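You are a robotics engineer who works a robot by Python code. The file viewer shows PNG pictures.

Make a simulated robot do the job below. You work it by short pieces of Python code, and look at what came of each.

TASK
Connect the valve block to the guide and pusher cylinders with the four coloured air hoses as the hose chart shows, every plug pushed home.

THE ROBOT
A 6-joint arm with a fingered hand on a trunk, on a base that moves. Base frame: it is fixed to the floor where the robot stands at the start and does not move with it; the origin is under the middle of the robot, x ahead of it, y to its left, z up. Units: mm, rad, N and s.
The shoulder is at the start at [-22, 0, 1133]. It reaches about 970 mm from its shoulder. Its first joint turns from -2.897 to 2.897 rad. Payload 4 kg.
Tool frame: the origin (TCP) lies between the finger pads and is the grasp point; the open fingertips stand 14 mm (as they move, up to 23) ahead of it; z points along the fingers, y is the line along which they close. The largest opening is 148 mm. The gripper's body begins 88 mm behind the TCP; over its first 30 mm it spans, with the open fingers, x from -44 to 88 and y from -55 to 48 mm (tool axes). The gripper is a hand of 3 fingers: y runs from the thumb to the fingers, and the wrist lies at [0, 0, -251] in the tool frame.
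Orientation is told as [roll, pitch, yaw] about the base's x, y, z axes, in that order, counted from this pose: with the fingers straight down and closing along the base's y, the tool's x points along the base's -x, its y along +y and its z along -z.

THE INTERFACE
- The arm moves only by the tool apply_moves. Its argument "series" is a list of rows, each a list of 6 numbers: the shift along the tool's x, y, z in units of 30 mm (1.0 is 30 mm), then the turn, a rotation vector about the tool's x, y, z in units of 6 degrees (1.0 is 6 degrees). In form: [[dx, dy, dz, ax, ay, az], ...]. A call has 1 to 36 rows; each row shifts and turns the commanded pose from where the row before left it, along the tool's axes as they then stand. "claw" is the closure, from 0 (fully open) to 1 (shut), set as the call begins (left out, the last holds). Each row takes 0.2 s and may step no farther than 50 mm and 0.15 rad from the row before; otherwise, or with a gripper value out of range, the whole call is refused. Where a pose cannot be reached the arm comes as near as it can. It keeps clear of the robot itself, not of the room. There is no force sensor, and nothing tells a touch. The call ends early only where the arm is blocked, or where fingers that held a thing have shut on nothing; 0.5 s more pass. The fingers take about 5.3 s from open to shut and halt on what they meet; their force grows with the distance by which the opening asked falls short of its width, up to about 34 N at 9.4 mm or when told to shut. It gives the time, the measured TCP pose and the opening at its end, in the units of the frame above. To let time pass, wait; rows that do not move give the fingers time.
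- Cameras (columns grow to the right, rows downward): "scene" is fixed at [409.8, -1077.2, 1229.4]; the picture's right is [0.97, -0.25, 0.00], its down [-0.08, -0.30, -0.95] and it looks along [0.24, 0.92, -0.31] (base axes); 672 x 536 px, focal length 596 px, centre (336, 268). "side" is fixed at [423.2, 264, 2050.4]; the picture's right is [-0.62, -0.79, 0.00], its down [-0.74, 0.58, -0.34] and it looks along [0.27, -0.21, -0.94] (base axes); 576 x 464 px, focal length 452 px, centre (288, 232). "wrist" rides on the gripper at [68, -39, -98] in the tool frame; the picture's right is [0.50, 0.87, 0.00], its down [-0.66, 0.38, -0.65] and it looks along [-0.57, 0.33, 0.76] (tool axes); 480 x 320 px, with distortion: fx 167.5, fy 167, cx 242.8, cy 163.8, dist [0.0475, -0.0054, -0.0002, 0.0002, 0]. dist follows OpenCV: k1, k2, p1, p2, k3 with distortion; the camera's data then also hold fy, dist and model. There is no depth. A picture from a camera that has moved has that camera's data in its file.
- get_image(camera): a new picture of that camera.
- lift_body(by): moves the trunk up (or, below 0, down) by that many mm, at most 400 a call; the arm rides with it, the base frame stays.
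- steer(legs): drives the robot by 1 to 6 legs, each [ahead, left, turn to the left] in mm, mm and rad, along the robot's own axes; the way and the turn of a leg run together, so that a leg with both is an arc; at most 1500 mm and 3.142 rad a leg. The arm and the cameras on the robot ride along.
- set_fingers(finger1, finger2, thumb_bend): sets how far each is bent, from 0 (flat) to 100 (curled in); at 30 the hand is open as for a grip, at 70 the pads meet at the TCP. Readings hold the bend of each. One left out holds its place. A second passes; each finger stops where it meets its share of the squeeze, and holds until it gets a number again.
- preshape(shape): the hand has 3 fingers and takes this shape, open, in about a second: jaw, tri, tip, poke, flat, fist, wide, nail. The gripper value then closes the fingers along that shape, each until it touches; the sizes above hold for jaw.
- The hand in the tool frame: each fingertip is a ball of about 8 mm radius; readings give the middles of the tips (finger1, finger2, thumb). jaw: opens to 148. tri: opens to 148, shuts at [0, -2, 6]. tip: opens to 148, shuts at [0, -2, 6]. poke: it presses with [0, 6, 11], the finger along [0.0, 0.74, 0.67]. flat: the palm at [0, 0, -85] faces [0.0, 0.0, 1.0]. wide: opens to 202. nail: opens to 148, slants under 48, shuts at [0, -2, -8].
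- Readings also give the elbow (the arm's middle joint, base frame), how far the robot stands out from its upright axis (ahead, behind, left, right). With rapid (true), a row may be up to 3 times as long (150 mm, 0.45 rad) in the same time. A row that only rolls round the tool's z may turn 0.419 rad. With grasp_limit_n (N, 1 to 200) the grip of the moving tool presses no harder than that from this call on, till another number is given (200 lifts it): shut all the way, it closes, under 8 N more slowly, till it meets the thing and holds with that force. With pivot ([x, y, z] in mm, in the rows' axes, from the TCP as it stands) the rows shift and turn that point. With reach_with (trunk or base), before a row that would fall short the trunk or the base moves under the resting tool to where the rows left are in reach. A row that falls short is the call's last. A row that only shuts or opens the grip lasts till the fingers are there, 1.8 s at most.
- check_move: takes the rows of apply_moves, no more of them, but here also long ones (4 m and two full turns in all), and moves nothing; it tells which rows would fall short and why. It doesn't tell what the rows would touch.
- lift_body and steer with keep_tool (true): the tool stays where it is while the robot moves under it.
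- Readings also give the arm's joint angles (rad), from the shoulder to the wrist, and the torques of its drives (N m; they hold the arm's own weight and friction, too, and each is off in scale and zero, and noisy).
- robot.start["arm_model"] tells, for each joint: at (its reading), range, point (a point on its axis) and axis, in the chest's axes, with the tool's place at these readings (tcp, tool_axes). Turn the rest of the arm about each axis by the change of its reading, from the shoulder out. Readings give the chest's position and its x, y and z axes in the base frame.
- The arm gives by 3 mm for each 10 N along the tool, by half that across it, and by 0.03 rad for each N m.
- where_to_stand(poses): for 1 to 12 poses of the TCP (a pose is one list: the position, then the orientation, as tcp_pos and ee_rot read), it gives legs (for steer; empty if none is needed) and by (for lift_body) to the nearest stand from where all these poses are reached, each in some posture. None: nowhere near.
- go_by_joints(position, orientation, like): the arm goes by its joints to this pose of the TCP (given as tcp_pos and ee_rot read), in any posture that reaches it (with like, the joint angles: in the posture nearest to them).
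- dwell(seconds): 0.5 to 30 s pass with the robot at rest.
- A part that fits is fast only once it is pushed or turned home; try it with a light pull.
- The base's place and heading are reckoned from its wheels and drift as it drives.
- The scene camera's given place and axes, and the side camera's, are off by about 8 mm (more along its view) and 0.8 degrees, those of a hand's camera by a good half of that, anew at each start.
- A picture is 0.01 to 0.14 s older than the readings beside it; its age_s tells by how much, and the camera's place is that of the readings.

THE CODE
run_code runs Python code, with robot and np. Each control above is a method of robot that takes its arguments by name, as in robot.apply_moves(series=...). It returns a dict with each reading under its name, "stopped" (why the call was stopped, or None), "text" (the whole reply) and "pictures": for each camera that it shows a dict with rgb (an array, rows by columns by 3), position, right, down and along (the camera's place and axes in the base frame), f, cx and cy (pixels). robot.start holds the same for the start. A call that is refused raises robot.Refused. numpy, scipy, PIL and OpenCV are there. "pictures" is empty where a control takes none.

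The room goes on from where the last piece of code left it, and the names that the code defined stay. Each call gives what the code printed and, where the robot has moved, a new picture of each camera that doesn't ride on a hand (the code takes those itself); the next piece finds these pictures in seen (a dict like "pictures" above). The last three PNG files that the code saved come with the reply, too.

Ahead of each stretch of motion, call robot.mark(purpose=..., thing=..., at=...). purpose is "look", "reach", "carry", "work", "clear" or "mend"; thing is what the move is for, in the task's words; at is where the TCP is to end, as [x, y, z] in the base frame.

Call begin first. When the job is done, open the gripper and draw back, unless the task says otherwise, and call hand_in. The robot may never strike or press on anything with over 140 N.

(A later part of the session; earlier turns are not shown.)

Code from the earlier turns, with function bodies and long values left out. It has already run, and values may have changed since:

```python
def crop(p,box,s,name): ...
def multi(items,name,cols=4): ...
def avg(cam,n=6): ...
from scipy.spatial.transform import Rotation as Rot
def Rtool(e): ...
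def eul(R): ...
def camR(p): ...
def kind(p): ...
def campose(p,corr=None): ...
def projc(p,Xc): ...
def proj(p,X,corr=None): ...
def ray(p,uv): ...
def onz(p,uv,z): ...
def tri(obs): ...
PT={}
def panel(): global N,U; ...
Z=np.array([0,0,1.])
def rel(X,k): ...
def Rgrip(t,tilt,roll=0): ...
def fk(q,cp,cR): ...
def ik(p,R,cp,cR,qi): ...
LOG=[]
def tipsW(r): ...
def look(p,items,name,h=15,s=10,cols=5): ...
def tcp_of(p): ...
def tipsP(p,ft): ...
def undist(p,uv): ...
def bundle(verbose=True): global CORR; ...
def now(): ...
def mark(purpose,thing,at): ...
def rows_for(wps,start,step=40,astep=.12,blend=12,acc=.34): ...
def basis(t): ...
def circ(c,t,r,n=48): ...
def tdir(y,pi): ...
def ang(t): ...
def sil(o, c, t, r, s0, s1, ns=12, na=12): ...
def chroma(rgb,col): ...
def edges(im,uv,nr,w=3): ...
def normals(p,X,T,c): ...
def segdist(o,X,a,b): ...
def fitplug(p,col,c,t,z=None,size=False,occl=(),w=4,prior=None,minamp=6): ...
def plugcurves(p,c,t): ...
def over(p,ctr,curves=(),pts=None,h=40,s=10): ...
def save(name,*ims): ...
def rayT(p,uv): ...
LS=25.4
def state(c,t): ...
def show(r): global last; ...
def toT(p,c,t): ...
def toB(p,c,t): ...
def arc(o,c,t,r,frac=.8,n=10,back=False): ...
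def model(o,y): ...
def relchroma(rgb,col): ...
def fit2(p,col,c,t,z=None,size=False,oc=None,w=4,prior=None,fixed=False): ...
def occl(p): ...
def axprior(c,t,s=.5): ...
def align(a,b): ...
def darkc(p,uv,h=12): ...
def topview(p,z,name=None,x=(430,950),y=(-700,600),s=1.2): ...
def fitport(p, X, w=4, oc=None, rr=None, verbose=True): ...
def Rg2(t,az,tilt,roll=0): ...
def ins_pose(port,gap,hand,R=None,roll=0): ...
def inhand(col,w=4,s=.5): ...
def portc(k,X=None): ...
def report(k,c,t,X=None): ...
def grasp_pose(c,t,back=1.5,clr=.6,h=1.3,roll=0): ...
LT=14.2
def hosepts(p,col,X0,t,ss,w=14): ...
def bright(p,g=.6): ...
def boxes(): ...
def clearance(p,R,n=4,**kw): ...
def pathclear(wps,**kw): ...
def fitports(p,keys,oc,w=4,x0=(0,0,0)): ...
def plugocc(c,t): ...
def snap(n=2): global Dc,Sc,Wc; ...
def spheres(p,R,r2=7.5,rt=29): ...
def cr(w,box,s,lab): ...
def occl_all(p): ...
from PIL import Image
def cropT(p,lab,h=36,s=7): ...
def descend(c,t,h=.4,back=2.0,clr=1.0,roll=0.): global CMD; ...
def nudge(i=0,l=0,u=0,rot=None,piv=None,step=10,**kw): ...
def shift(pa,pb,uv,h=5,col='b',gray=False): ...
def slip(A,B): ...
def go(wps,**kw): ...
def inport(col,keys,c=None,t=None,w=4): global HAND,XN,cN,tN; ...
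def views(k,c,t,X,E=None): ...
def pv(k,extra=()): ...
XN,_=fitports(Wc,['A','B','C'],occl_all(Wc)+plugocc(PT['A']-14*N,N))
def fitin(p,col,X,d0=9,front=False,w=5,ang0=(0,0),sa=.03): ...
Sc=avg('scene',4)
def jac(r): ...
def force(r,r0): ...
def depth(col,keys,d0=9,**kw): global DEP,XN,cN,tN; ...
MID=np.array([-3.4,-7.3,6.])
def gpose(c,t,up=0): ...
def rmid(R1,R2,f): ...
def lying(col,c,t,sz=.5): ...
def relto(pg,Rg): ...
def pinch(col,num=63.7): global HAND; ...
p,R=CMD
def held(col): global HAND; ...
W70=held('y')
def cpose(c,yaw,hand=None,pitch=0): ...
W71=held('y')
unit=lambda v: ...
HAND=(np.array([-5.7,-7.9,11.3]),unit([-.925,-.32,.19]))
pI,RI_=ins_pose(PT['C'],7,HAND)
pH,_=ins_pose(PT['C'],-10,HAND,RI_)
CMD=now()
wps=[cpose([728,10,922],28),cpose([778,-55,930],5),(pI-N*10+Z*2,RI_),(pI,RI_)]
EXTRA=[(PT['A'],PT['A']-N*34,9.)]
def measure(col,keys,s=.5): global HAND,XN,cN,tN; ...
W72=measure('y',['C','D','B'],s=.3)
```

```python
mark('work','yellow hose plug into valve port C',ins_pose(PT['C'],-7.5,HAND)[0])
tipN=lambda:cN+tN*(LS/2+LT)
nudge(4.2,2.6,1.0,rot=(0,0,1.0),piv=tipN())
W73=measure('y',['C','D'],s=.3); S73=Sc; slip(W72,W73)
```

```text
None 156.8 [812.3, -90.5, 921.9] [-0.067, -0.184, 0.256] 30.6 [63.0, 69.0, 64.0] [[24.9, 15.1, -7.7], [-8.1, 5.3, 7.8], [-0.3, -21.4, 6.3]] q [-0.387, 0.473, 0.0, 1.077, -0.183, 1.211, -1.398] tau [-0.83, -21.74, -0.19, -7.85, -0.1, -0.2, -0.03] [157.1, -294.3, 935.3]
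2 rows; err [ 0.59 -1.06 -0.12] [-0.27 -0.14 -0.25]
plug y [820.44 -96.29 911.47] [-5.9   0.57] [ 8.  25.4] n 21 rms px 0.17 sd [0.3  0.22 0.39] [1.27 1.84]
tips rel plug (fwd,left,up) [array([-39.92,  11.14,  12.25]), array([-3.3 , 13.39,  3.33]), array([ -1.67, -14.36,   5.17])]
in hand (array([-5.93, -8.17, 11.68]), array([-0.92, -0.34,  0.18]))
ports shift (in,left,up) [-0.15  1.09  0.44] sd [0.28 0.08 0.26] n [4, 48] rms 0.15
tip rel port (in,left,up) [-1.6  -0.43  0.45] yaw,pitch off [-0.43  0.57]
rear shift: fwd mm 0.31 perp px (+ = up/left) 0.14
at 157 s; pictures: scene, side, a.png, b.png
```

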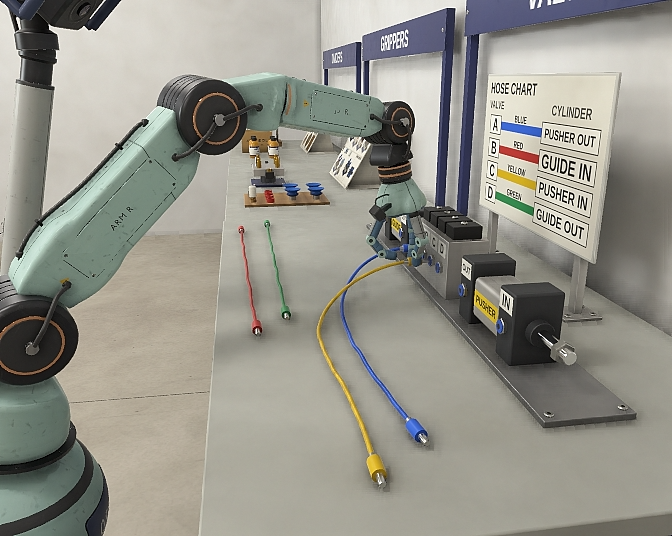

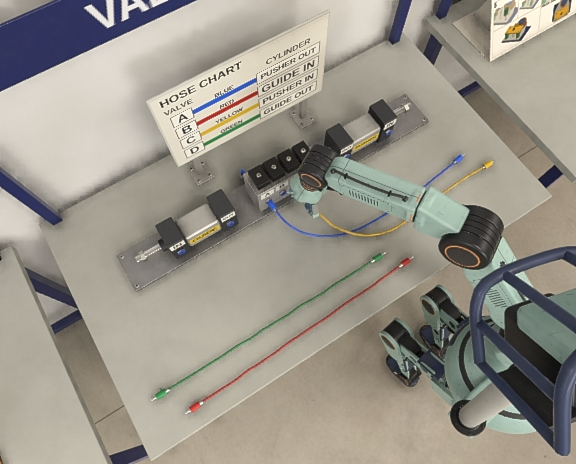

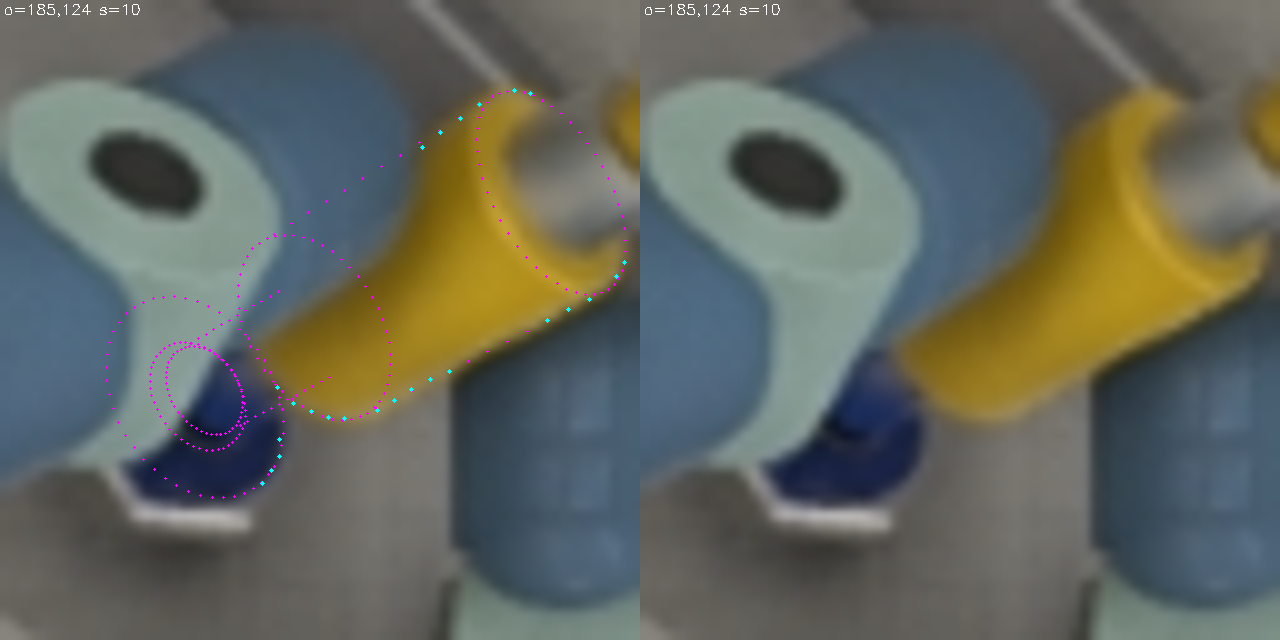

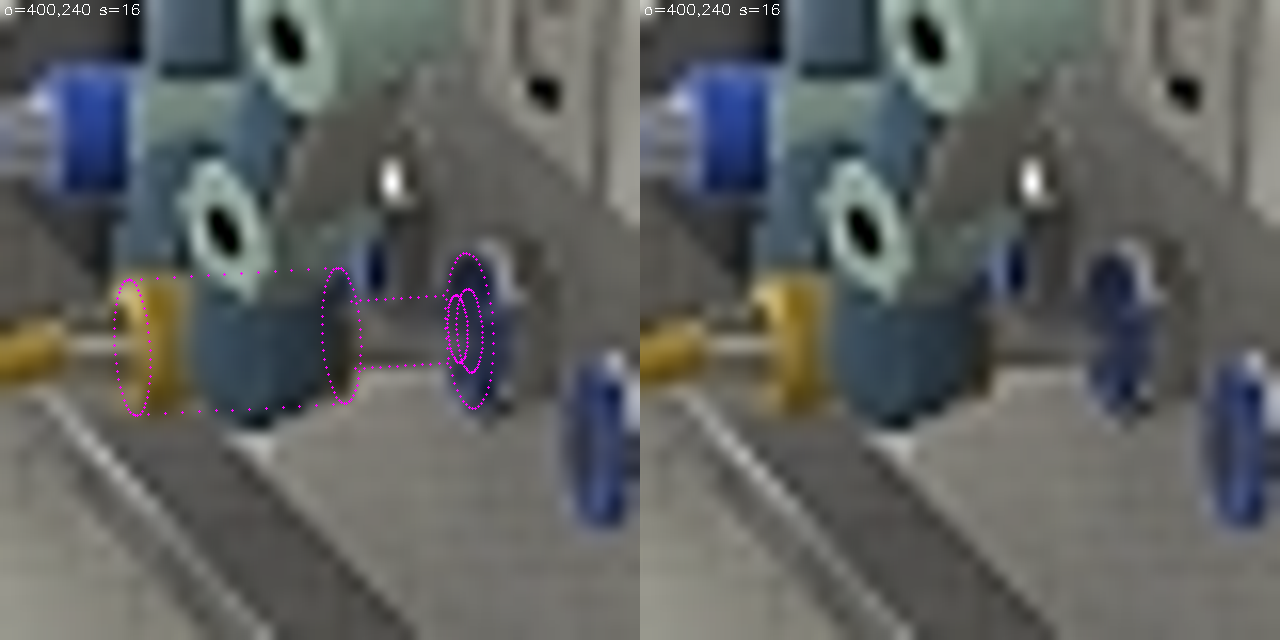

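```python
TAU0=np.mean([l['joint torques'] for l in LOG[-2:]],0)
def tiprel(): return np.array([N,U,Z])@(tipN()-XN)
nudge(4.1,.45,-.4,step=20)
W74=measure('y',['C','D'],s=.7); slip(W73,W74); print('force',force(last,TAU0))
```

```text
None 157.5 [815.7, -89.9, 919.8] [-0.067, -0.184, 0.256] 30.6 [63.0, 69.0, 64.0] [[24.9, 15.1, -7.7], [-8.1, 5.3, 7.8], [-0.3, -21.4, 6.3]] q [-0.386, 0.483, 0.0, 1.059, -0.182, 1.22, -1.401] tau [-0.84, -22.09, -0.39, -8.22, -0.03, -0.34, -0.03] [157.2, -294.4, 935.3]
1 rows; err [ 1.78 -2.54 -0.56] [-0.28 -0.12 -0.41]
plug y [826.2  -97.56 910.09] [-8.09  2.09] [ 8.  25.4] n 20 rms px 0.15 sd [0.53 0.33 0.62] [1.53 2.38]
tips rel plug (fwd,left,up) [array([-40.35,   9.47,  13.89]), array([-4.09, 13.02,  3.99]), array([ -1.43, -14.66,   5.76])]
in hand (array([-6.31, -8.07, 12.3 ]), array([-0.91, -0.38,  0.16]))
ports shift (in,left,up) [ 2.51 -0.43 -0.74] sd [0.64 0.08 0.6 ] n [1, 48] rms 0.18
tip rel port (in,left,up) [ 1.55 -0.65  0.95] yaw,pitch off [-2.62  2.09]
rear shift: fwd mm -0.01 perp px (+ = up/left) 0.14
force [0.28 0.58 0.42]
at 158 s; pictures: scene, side, a.png, b.png
```

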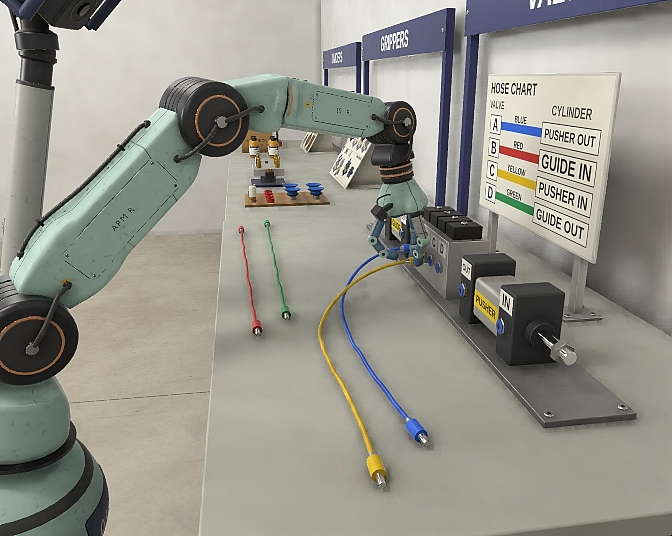

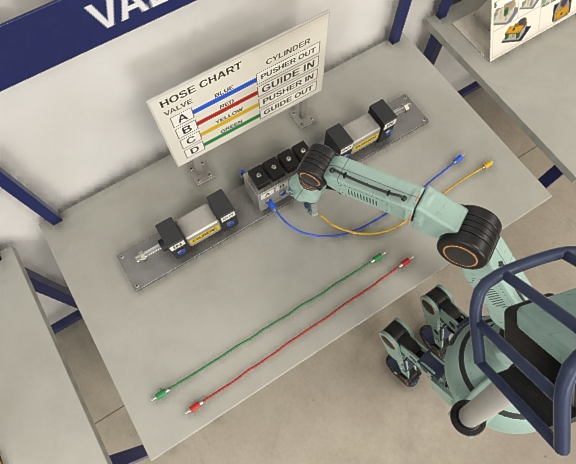

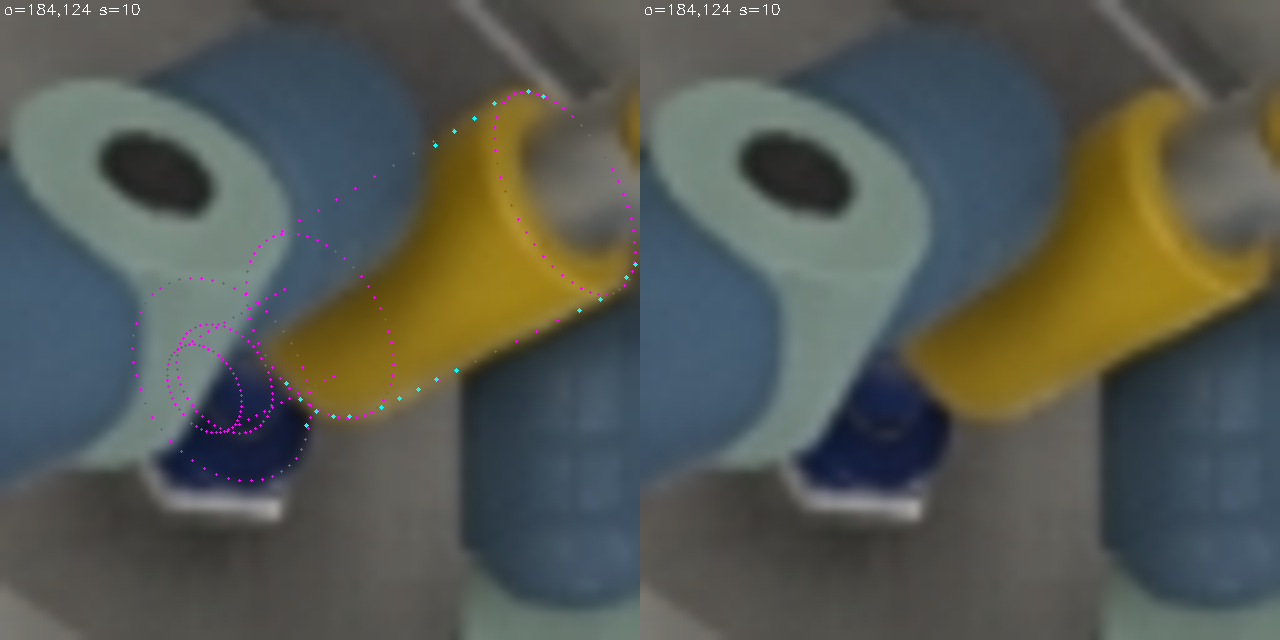

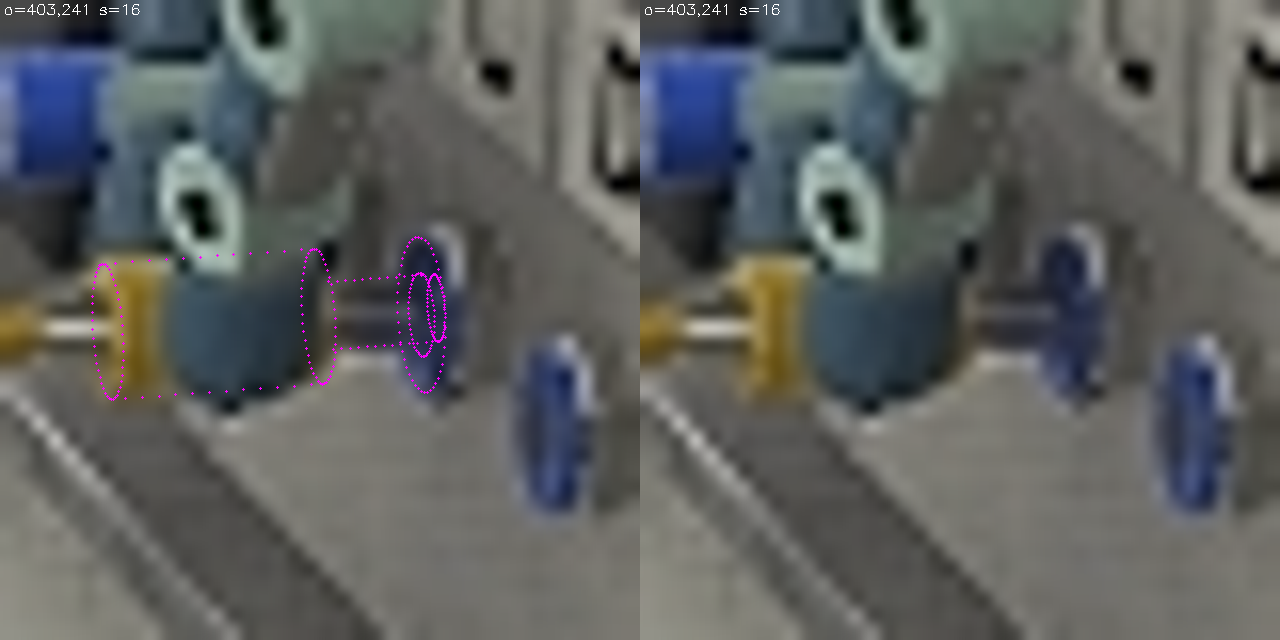

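```python
HAND=(np.array([-5.9,-8.17,11.6]),unit([-.92,-.34,.185]))
nudge(5.3,.2,-.3,step=20)
W75=measure('y',['C','D'],s=1); slip(W74,W75); print('force',force(last,TAU0))
```

```text
None 158.3 [818.0, -90.5, 920.2] [-0.064, -0.177, 0.26] 30.6 [63.0, 69.0, 64.0] [[24.9, 15.1, -7.7], [-8.1, 5.3, 7.8], [-0.3, -21.4, 6.3]] q [-0.382, 0.503, 0.0, 1.025, -0.178, 1.239, -1.414] tau [-0.83, -21.66, -0.25, -9.39, -0.21, -1.02, -0.06] [157.2, -293.7, 936.2]
1 rows; err [-1.18 -0.82  0.35] [-0.3   0.17 -0.06]
plug y [828.15 -95.89 910.28] [-8.99  3.2 ] [ 8.  25.4] n 21 rms px 0.36 sd [0.53 0.32 0.62] [1.75 2.71]
tips rel plug (fwd,left,up) [array([-39.78,   8.46,  15.21]), array([-3.86, 12.79,  4.43]), array([ -0.55, -14.82,   6.13])]
in hand (array([-5.94, -7.76, 12.58]), array([-0.91, -0.4 ,  0.13]))
ports shift (in,left,up) [0.66 1.01 0.22] sd [0.74 0.08 0.71] n [0, 48] rms 0.19
tip rel port (in,left,up) [ 5.13 -0.66  0.71] yaw,pitch off [-3.52  3.2 ]
rear shift: fwd mm -1.02 perp px (+ = up/left) -0.13
force [3.17 1.42 0.79]
at 158 s; pictures: scene, side, a.png, b.png
```

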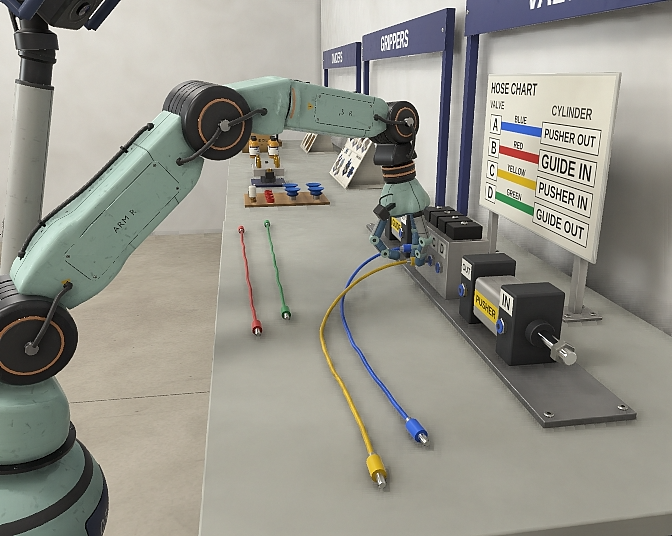

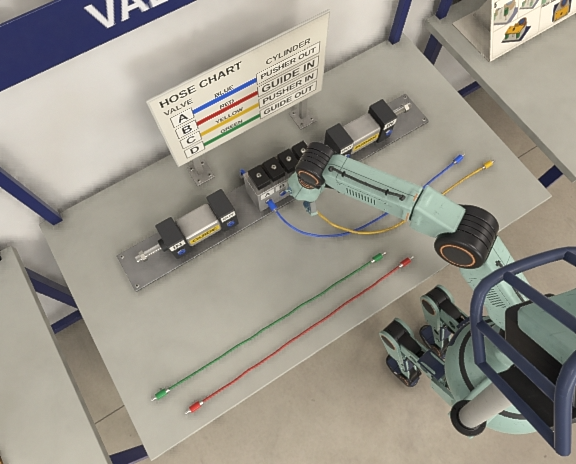

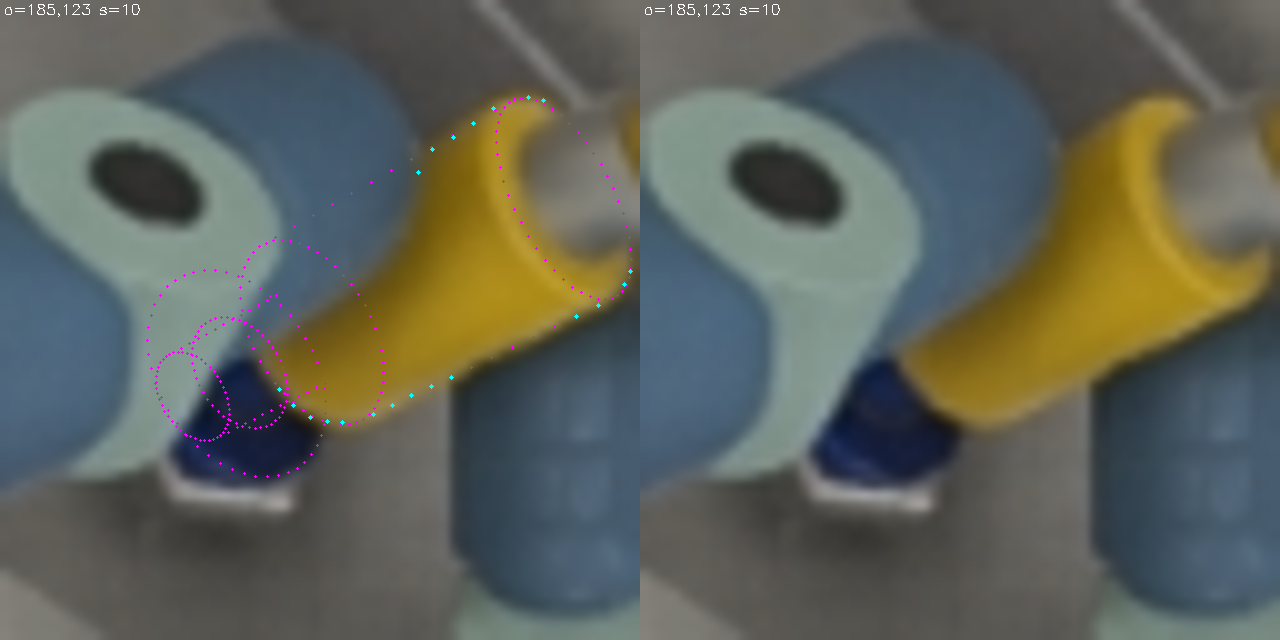

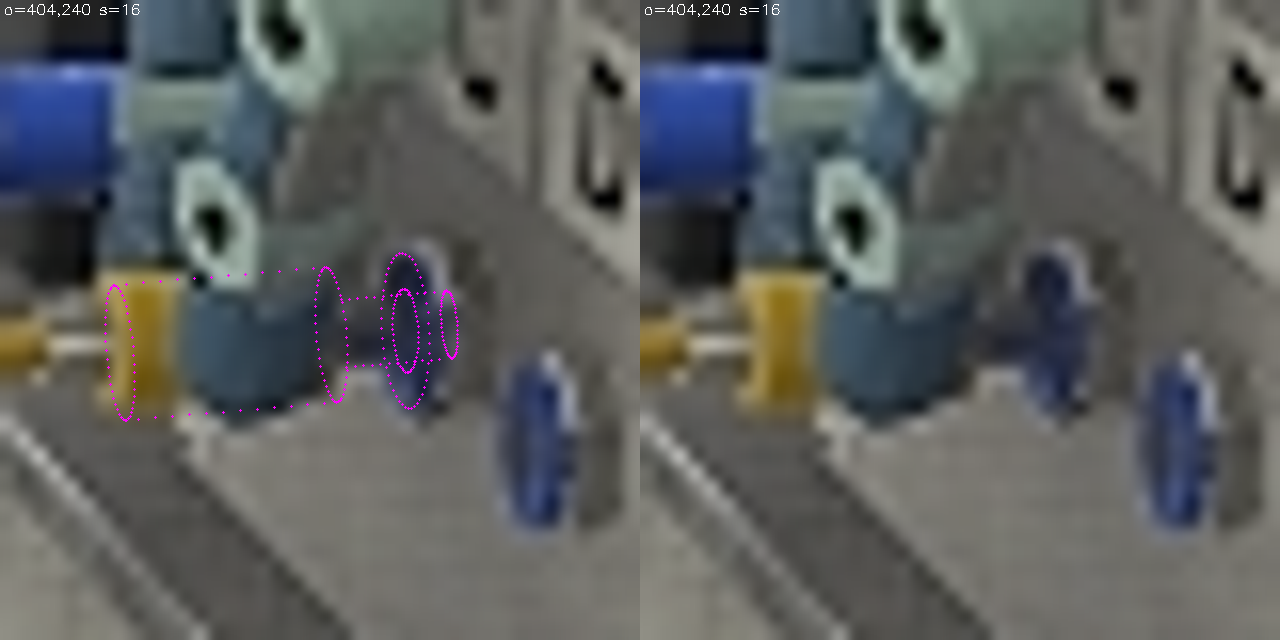

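```python
HAND=(np.array([-5.0,-7.9,11.5]),unit([-.92,-.34,.185]))
nudge(3.5,-.9,-.5,step=20)
W76=measure('y',['C','D'],s=1); slip(W75,W76); print('force',force(last,TAU0))
```

```text
None 158.7 [821.0, -91.2, 920.1] [-0.063, -0.178, 0.26] 30.5 [63.0, 69.0, 64.0] [[24.9, 15.1, -7.7], [-7.1, 5.0, 6.9], [-0.1, -20.3, 6.1]] q [-0.379, 0.513, 0.0, 1.005, -0.175, 1.246, -1.421] tau [-0.15, -22.78, -0.06, -9.15, -0.49, -1.29, -0.06] [157.3, -293.6, 936.2]
1 rows; err [-1.44 -1.62 -0.96] [-0.22  0.24 -0.11]
plug y [830.49 -98.09 909.01] [-7.39  2.25] [ 8.  25.4] n 18 rms px 0.17 sd [0.55 0.36 0.68] [1.61 2.54]
tips rel plug (fwd,left,up) [array([-39.02,   9.88,  14.02]), array([-3.77, 12.52,  4.55]), array([ -0.96, -13.57,   5.64])]
in hand (array([-5.26, -7.78, 11.89]), array([-0.92, -0.37,  0.15]))
ports shift (in,left,up) [ 0.03  0.02 -1.56] sd [0.65 0.08 0.66] n [0, 48] rms 0.2
tip rel port (in,left,up) [ 8.37 -0.89  0.77] yaw,pitch off [-1.92  2.25]
rear shift: fwd mm -0.25 perp px (+ = up/left) -0.13
force [4.39 0.73 0.64]
at 159 s; pictures: scene, side, a.png, b.png
```

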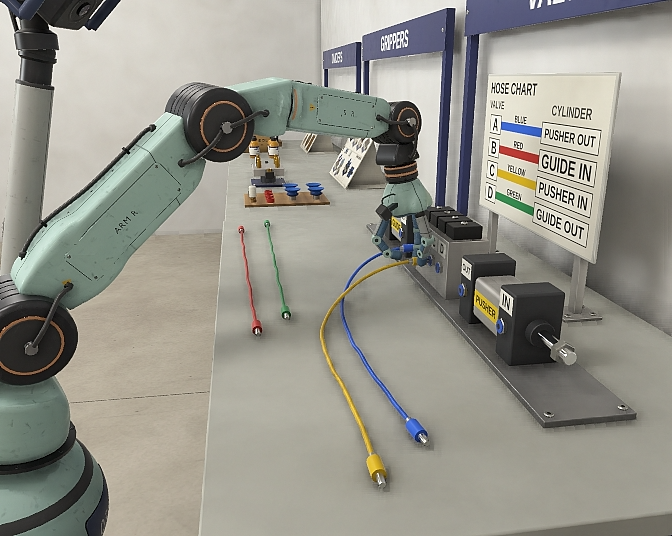

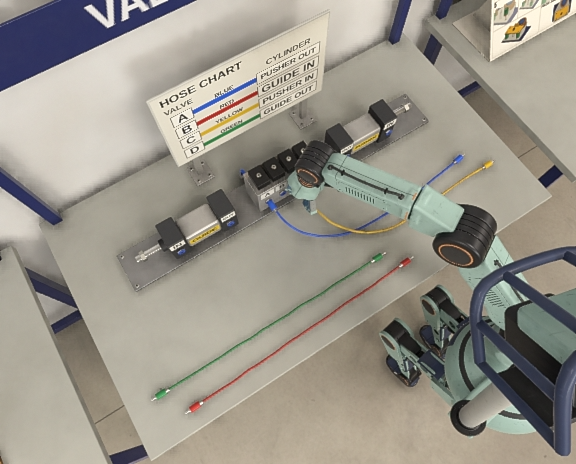

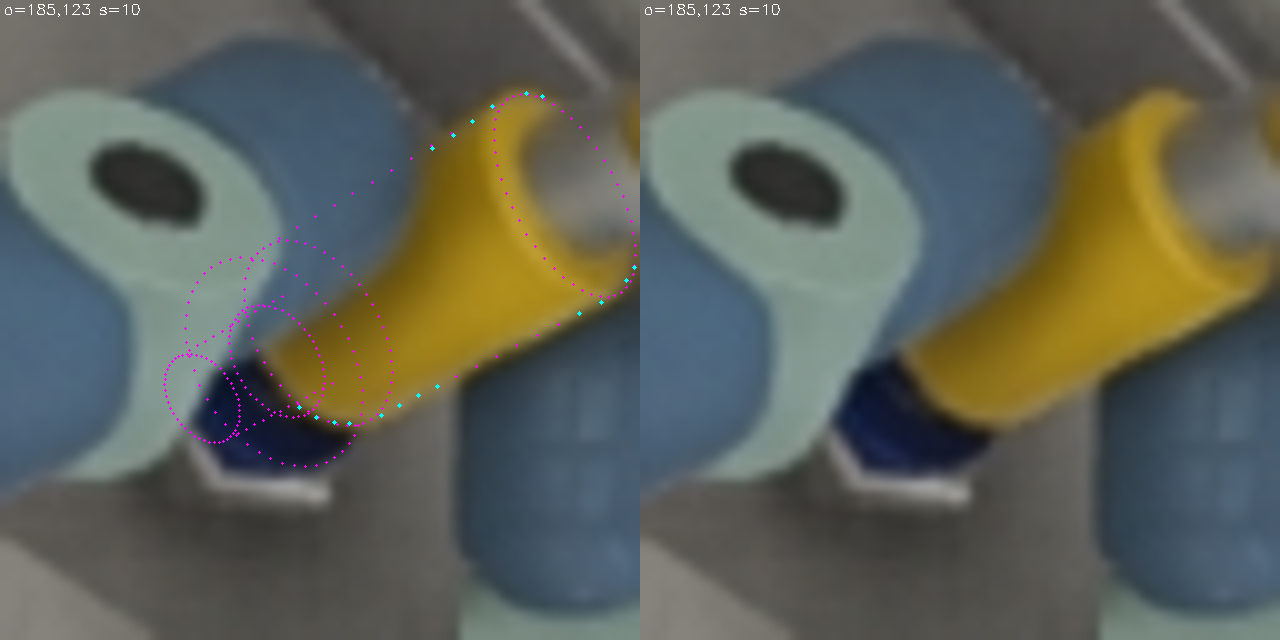

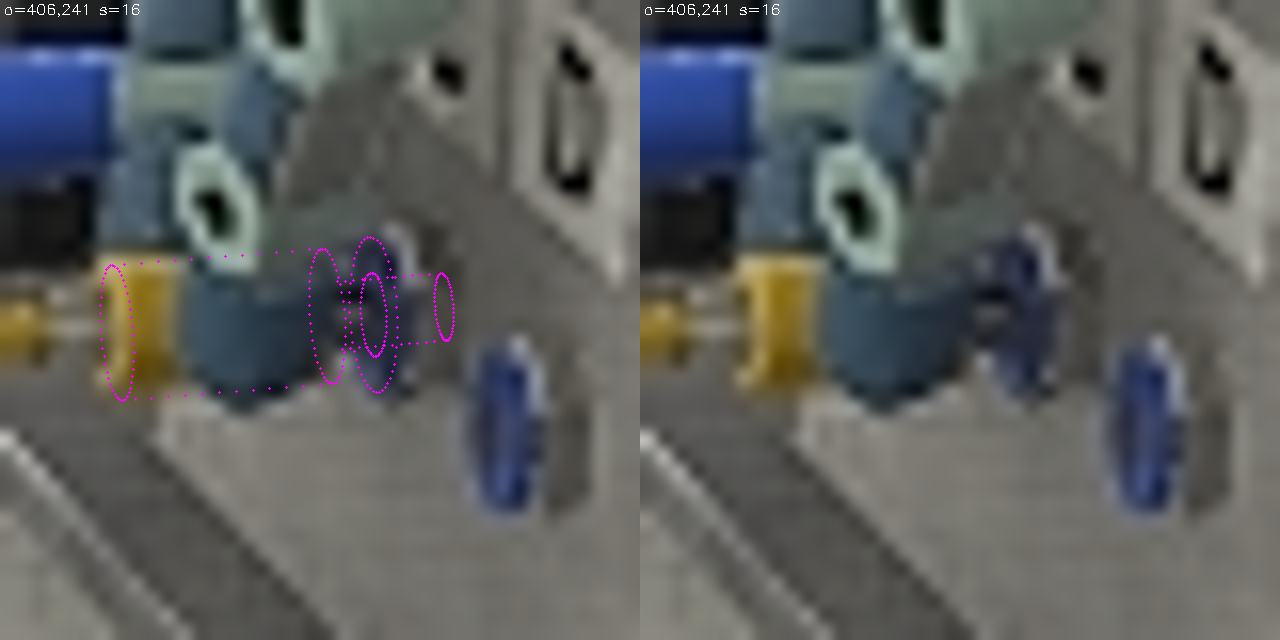

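```python
pin=lambda:np.mean(tipsP(Wc,Wc['ft'])[1:],0)
HAND=(np.array([-4.2,-7.7,11.4]),unit([-.91,-.34,.24]))
p,R=now(); Q=Rot.from_rotvec(np.radians(-4)*U).as_matrix(); print(clearance(pin()+Q@(p-pin())+N*9,Q@R,rt=21,r2=9))
nudge(6,-1.4,-.8,rot=(0,-4,0),piv=pin()-2*Z,step=10)
W77=depth('y',['C','D'],d0=11,front=True,w=3)
```

```text
[(2.3, 'F2pip', 'valve'), (3.0, 'Ttip', 'C'), (3.9, 'F2dip', 'B'), (3.9, 'F2tip', 'C')]
None 159.4 [825.6, -92.2, 919.3] [-0.085, -0.243, 0.262] 30.4 [63.0, 70.0, 64.0] [[24.9, 15.1, -7.7], [-4.9, 5.5, 6.6], [-0.1, -20.3, 6.1]] q [-0.384, 0.476, 0.0, 1.087, -0.213, 1.143, -1.389] tau [0.19, -20.88, -0.17, -9.15, -0.84, -1.35, -0.04] [156.7, -293.6, 936.2]
2 rows; err [-2.02  0.48 -0.3 ] [-0.06  0.26 -0.17]
ports shift (in,left,up) [ 0.42  1.09 -0.81] sd [0.67 0.08 0.62] n [0, 48] rms 0.22
depth 8.67 +- 0.42 yaw,pitch [0.25 3.75] off [-0.22 -0.15] n [6, 6, 13, 8] rms 0.23
tips rel port [array([-19.53,  11.94,   2.89]), array([-15.51, -13.95,   4.43])] force [ 5.99 -0.01 -1.  ]
at 159 s; pictures: scene, side, a.png
```

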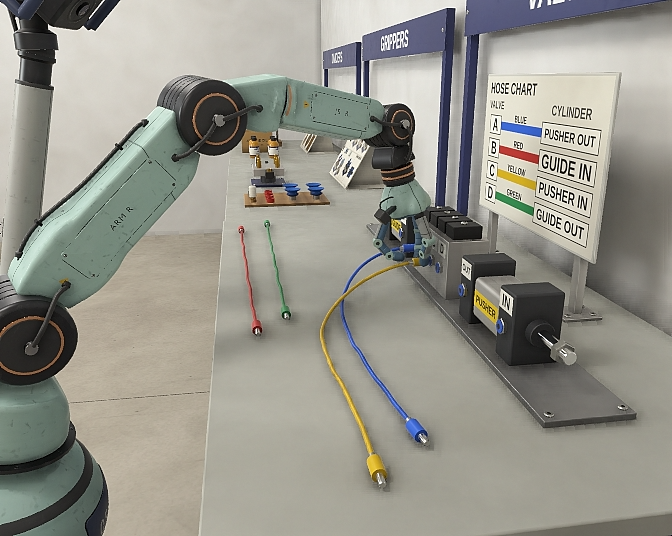

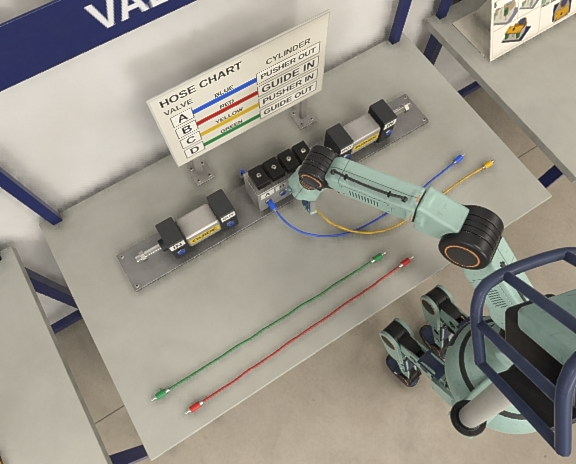

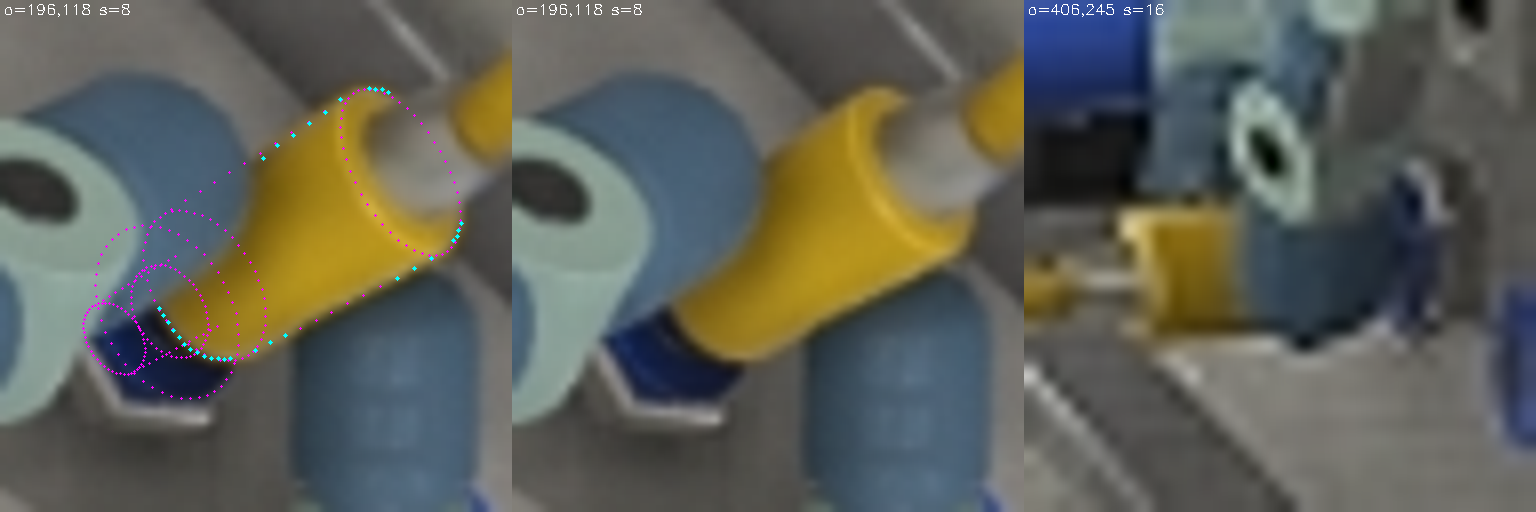

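```python
def behind(col,keys,dep,unload=0,up=-1.3,lat=-.6):
    if unload: nudge(-unload,.3*unload,0,step=20)
    show(robot.set_fingers(finger2=67.3,thumb_bend=60))
    depth(col,keys,d0=dep,front=col!='b',w=4)
    p,R=tcp_of(Wc); dd=(DEP+dep)/2-.3; tgt=XN-(44.6-dd)*N+lat*U+up*Z
    d=tgt-(p+R@MID); print('move',d@N,d@U,d[2]); assert abs(d@U)<5 and abs(d[2])<9 and -26<d@N<-10 and abs(DEP-dep)<3
    mark('reach',NAME+', ferrule behind the sleeve',p+d)
    pc,Rc=CMD; go([(pc+d,Rc)],step=20)
    depth(col,keys,d0=dep,front=col!='b',w=4); p,R=tcp_of(Wc); print('mid',np.array([N,U,Z])@(p+R@MID-XN))
NAME='yellow hose plug'
mark('reach',NAME+', ferrule behind the sleeve',now()[0]-N*19-Z*5)
behind('y',['C','D'],8.5,unload=3.5)
```

```text
None 159.8 [825.2, -91.9, 919.8] [-0.086, -0.246, 0.262] 30.7 [63.0, 70.0, 64.0] [[24.9, 15.1, -7.7], [-6.5, 5.0, 7.2], [-0.1, -20.4, 6.1]] q [-0.387, 0.468, 0.0, 1.1, -0.218, 1.136, -1.382] tau [-1.14, -21.5, -0.26, -8.15, -0.19, -0.79, -0.02] [157.5, -293.7, 936.1]
1 rows; err [ 0.4  -0.91  0.59] [-0.08  0.03 -0.3 ]
None 160.7 [825.6, -91.5, 919.5] [-0.086, -0.246, 0.262] 35.8 [63.0, 67.0, 59.0] [[24.9, 15.1, -7.7], [-11.2, 6.6, 6.6], [-0.1, -26.5, 5.1]] q [-0.387, 0.469, 0.0, 1.1, -0.216, 1.134, -1.384] tau [-0.97, -21.94, -0.25, -7.79, -0.17, -0.24, 0.01] [157.6, -293.6, 936.2]
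ports shift (in,left,up) [ 0.54  0.21 -0.36] sd [0.68 0.07 0.63] n [0, 48] rms 0.18
depth 9.01 +- 0.38 yaw,pitch [-0.49  4.8 ] off [ 0.07 -0.01] n [11, 12, 20, 8] rms 0.23
tips rel port [array([-14.77,  16.32,   4.49]), array([-14.36, -18.59,   6.09])] force [ 0.18  0.02 -0.17]
move -18.70394425326821 -1.1932954470408081 -5.668378237622505
None 161.6 [806.7, -88.7, 912.9] [-0.086, -0.248, 0.262] 35.5 [63.0, 67.0, 60.0] [[24.9, 15.1, -7.7], [-11.2, 6.6, 6.6], [-0.1, -26.5, 5.1]] q [-0.403, 0.415, 0.0, 1.213, -0.23, 1.079, -1.351] tau [-1.05, -20.33, -0.11, -8.26, -0.16, -0.17, -0.04] [157.5, -293.6, 936.2]
3 rows; err [-0.12  1.13 -0.37] [-0.02  0.02 -0.11]
ports shift (in,left,up) [ 0.59  0.75 -0.67] sd [0.93 0.09 0.68] n [0, 38] rms 0.19
depth 9.02 +- 0.59 yaw,pitch [-0.82  4.55] off [-0.17  0.28] n [4, 12, 13, 8] rms 0.19
tips rel port [array([-34.7 ,  16.17,  -1.52]), array([-34.23, -18.73,   0.07])] force [ 0.44  0.19 -0.48]
mid [-37.35   0.44  -1.64]
at 162 s; pictures: scene, side, a.png
```

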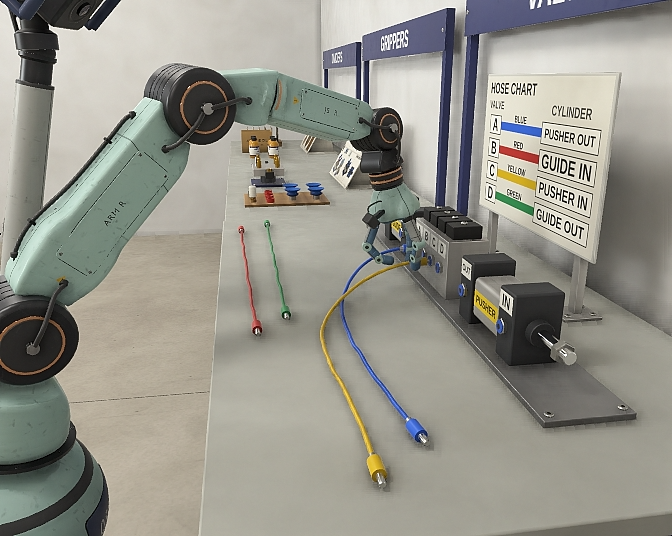

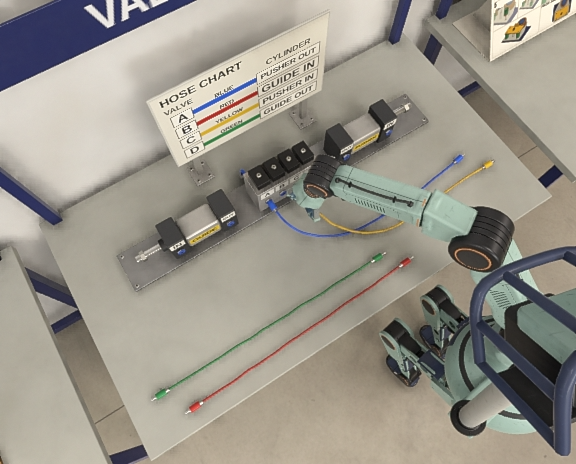

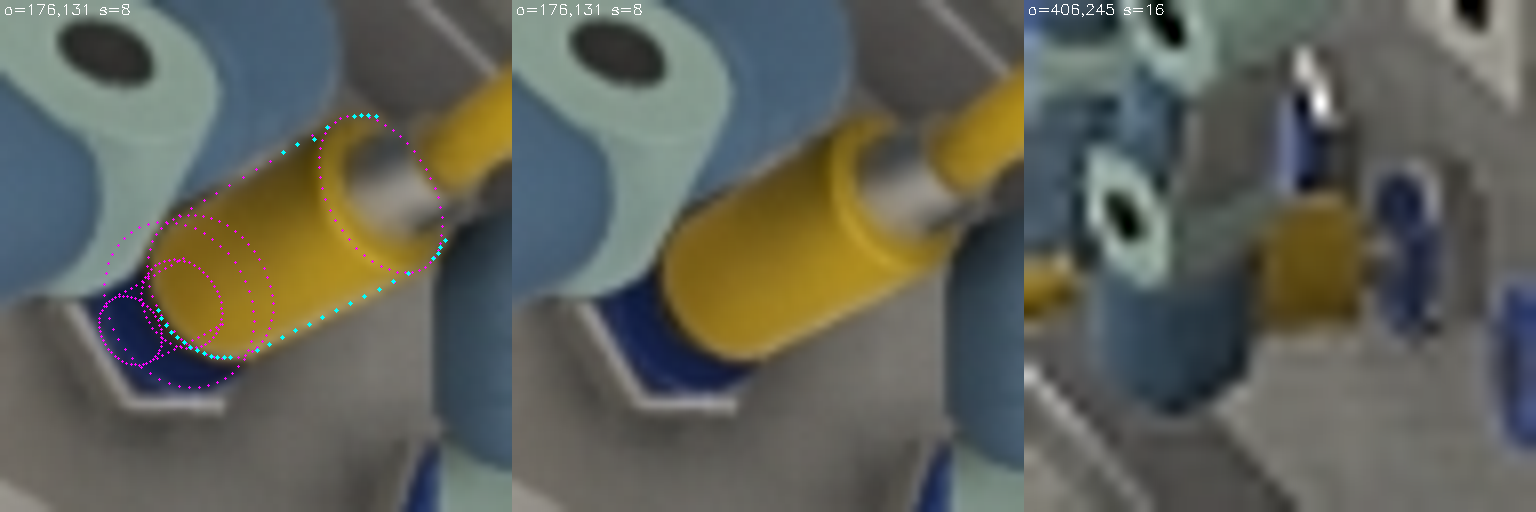

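```python
def clamp(col,keys,dep):
    global TAU0
    TAU0=np.mean([l['joint torques'] for l in LOG[-2:]],0)
    r=robot.set_fingers(finger2=72,thumb_bend=67); show(r); f=force(r,TAU0); d=np.linalg.norm(np.subtract(*r['fingertips'][1:])); print('force',f,'d',d)
    depth(col,keys,d0=dep,front=col!='b',w=3)
    return abs(f).max()<5 and 18.5<d<24.5
def press(col,keys,i=17,l=-4,u=.3):
    mark('work','push the '+NAME+' home',now()[0]+N*8)
    p,R=CMD; go([(p+N*i*.45+U*l*.6+Z*u,R),(p+N*i+U*l+Z*u,R)],step=6,blend=2)
    depth(col,keys,d0=14,front=col!='b',w=3)
if clamp('y',['C','D'],8.7): press('y',['C','D'])
```

```text
None 162.8 [805.4, -89.7, 913.4] [-0.085, -0.247, 0.258] 27.1 [63.0, 71.0, 68.0] [[24.9, 15.1, -7.7], [-5.5, 5.6, 4.2], [0.5, -15.0, 6.4]] q [-0.403, 0.415, 0.0, 1.211, -0.23, 1.082, -1.351] tau [-2.46, -20.33, -0.21, -8.77, 0.4, -0.84, -0.06] [157.5, -293.9, 936.2]
force [ 1.14  3.47 -0.34] d 21.56849554326866
ports shift (in,left,up) [-0.49  0.33 -0.81] sd [0.77 0.08 0.55] n [0, 48] rms 0.16
depth 7.83 +- 1.14 yaw,pitch [0.11 0.1 ] off [-0.02 -0.02] n [0, 12, 0, 1] rms 0.05
tips rel port [array([-39.13,  12.08,  -0.85]), array([-37.3 ,  -9.34,  -2.66])] force [ 1.14  3.47 -0.34]
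None 164.3 [814.3, -96.8, 913.8] [-0.084, -0.234, 0.253] 24.0 [63.0, 71.0, 67.0] [[24.9, 15.1, -7.7], [-3.6, 7.9, 5.4], [-0.2, -12.2, 4.4]] q [-0.384, 0.45, 0.0, 1.15, -0.215, 1.117, -1.375] tau [2.16, -23.48, -0.37, -16.8, -2.1, -5.48, -0.24] [155.7, -294.6, 934.9]
5 rows; err [-7.59 -0.29 -0.72] [-0.09  0.81 -0.65]
ports shift (in,left,up) [ 0.25  0.16 -0.58] sd [0.7  0.09 0.55] n [0, 48] rms 0.18
depth 14.07 +- 0.65 yaw,pitch [0.48 0.31] off [-0.11 -0.09] n [0, 11, 4, 0] rms 0.06
tips rel port [array([-32.29,   9.22,  -2.52]), array([-29.15, -10.86,  -0.64])] force [22.41  3.62  4.78]
at 165 s; pictures: scene, side, a.png
```

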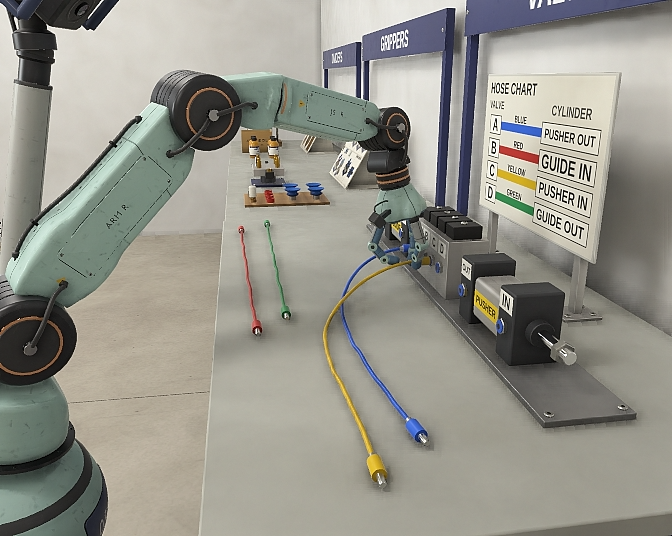

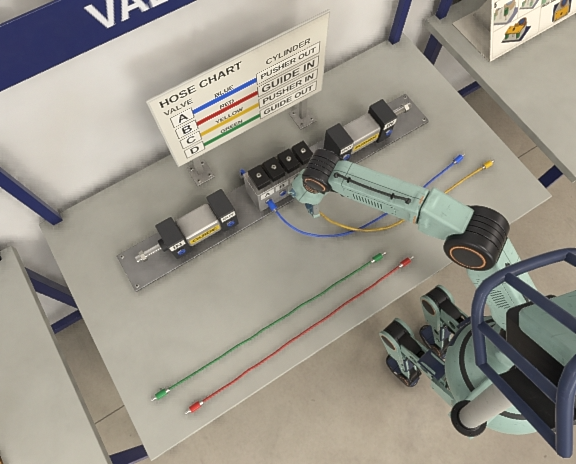

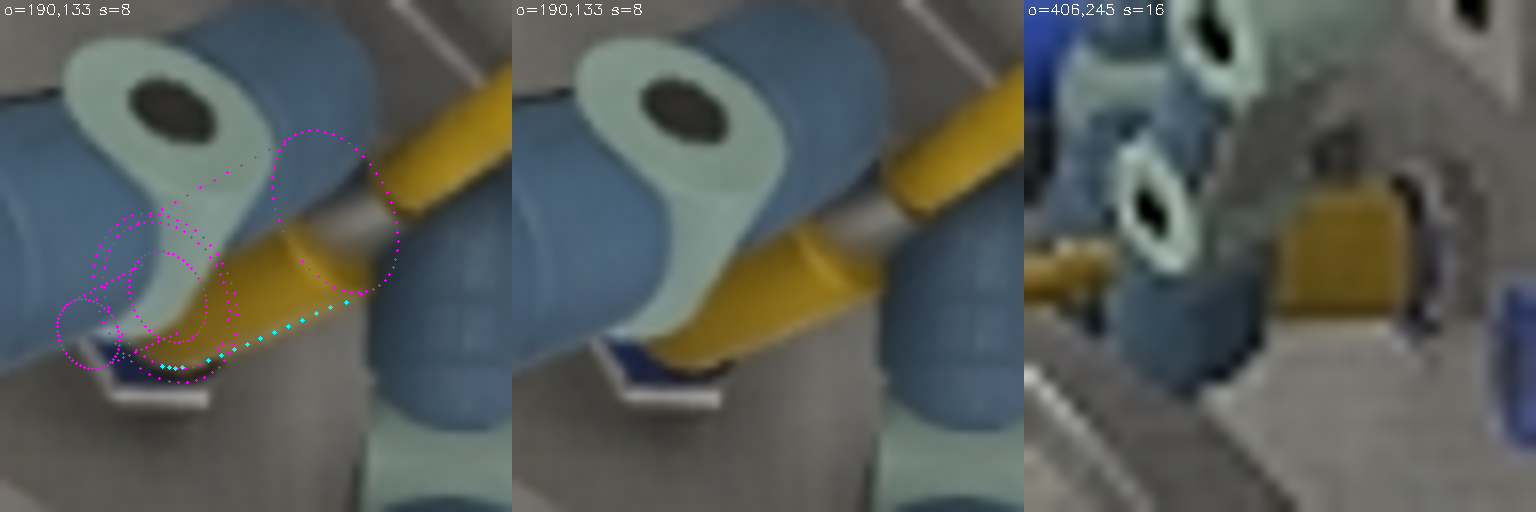

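```python
def pull(col,keys,i=12.5,l=1):
    mark('work','light pull on the '+NAME,now()[0]-N*4)
    nudge(-i,l,0,step=14); depth(col,keys,d0=14,front=col!='b',w=3); return force(last,TAU0)[0]
def release(col,keys):
    mark('clear',NAME,now()[0]+Z*25)
    show(robot.set_fingers(finger2=67.5,thumb_bend=57)); depth(col,keys,d0=14,front=col!='b',w=3)
f=pull('y',['C','D'])
if f<-1.5 and DEP>13: release('y',['C','D'])
Dc=avg('side',2); save('b.png',topview(Dc,853,x=(450,900),y=(-680,560),s=1.2))
```

```text
None 165.6 [810.8, -93.8, 913.8] [-0.09, -0.246, 0.264] 25.4 [63.0, 70.0, 67.0] [[24.9, 15.1, -7.7], [-6.4, 5.9, 6.4], [-0.3, -14.6, 6.3]] q [-0.394, 0.422, 0.0, 1.197, -0.229, 1.086, -1.365] tau [-1.36, -21.05, 0.02, -7.21, -0.09, 0.16, 0.02] [157.5, -292.9, 936.2]
3 rows; err [ 1.81 -1.07  0.74] [-0.16 -0.01 -0.21]
ports shift (in,left,up) [ 0.61 -0.28  0.58] sd [0.76 0.09 0.57] n [0, 48] rms 0.15
depth 13.87 +- 0.71 yaw,pitch [0.39 0.21] off [-0.16 -0.12] n [0, 12, 4, 0] rms 0.08
tips rel port [array([-32.25,   9.87,  -2.29]), array([-31.08, -11.48,  -1.87])] force [-1.5  -0.42 -0.55]
at 166 s; pictures: scene, side, a.png, b.png
```

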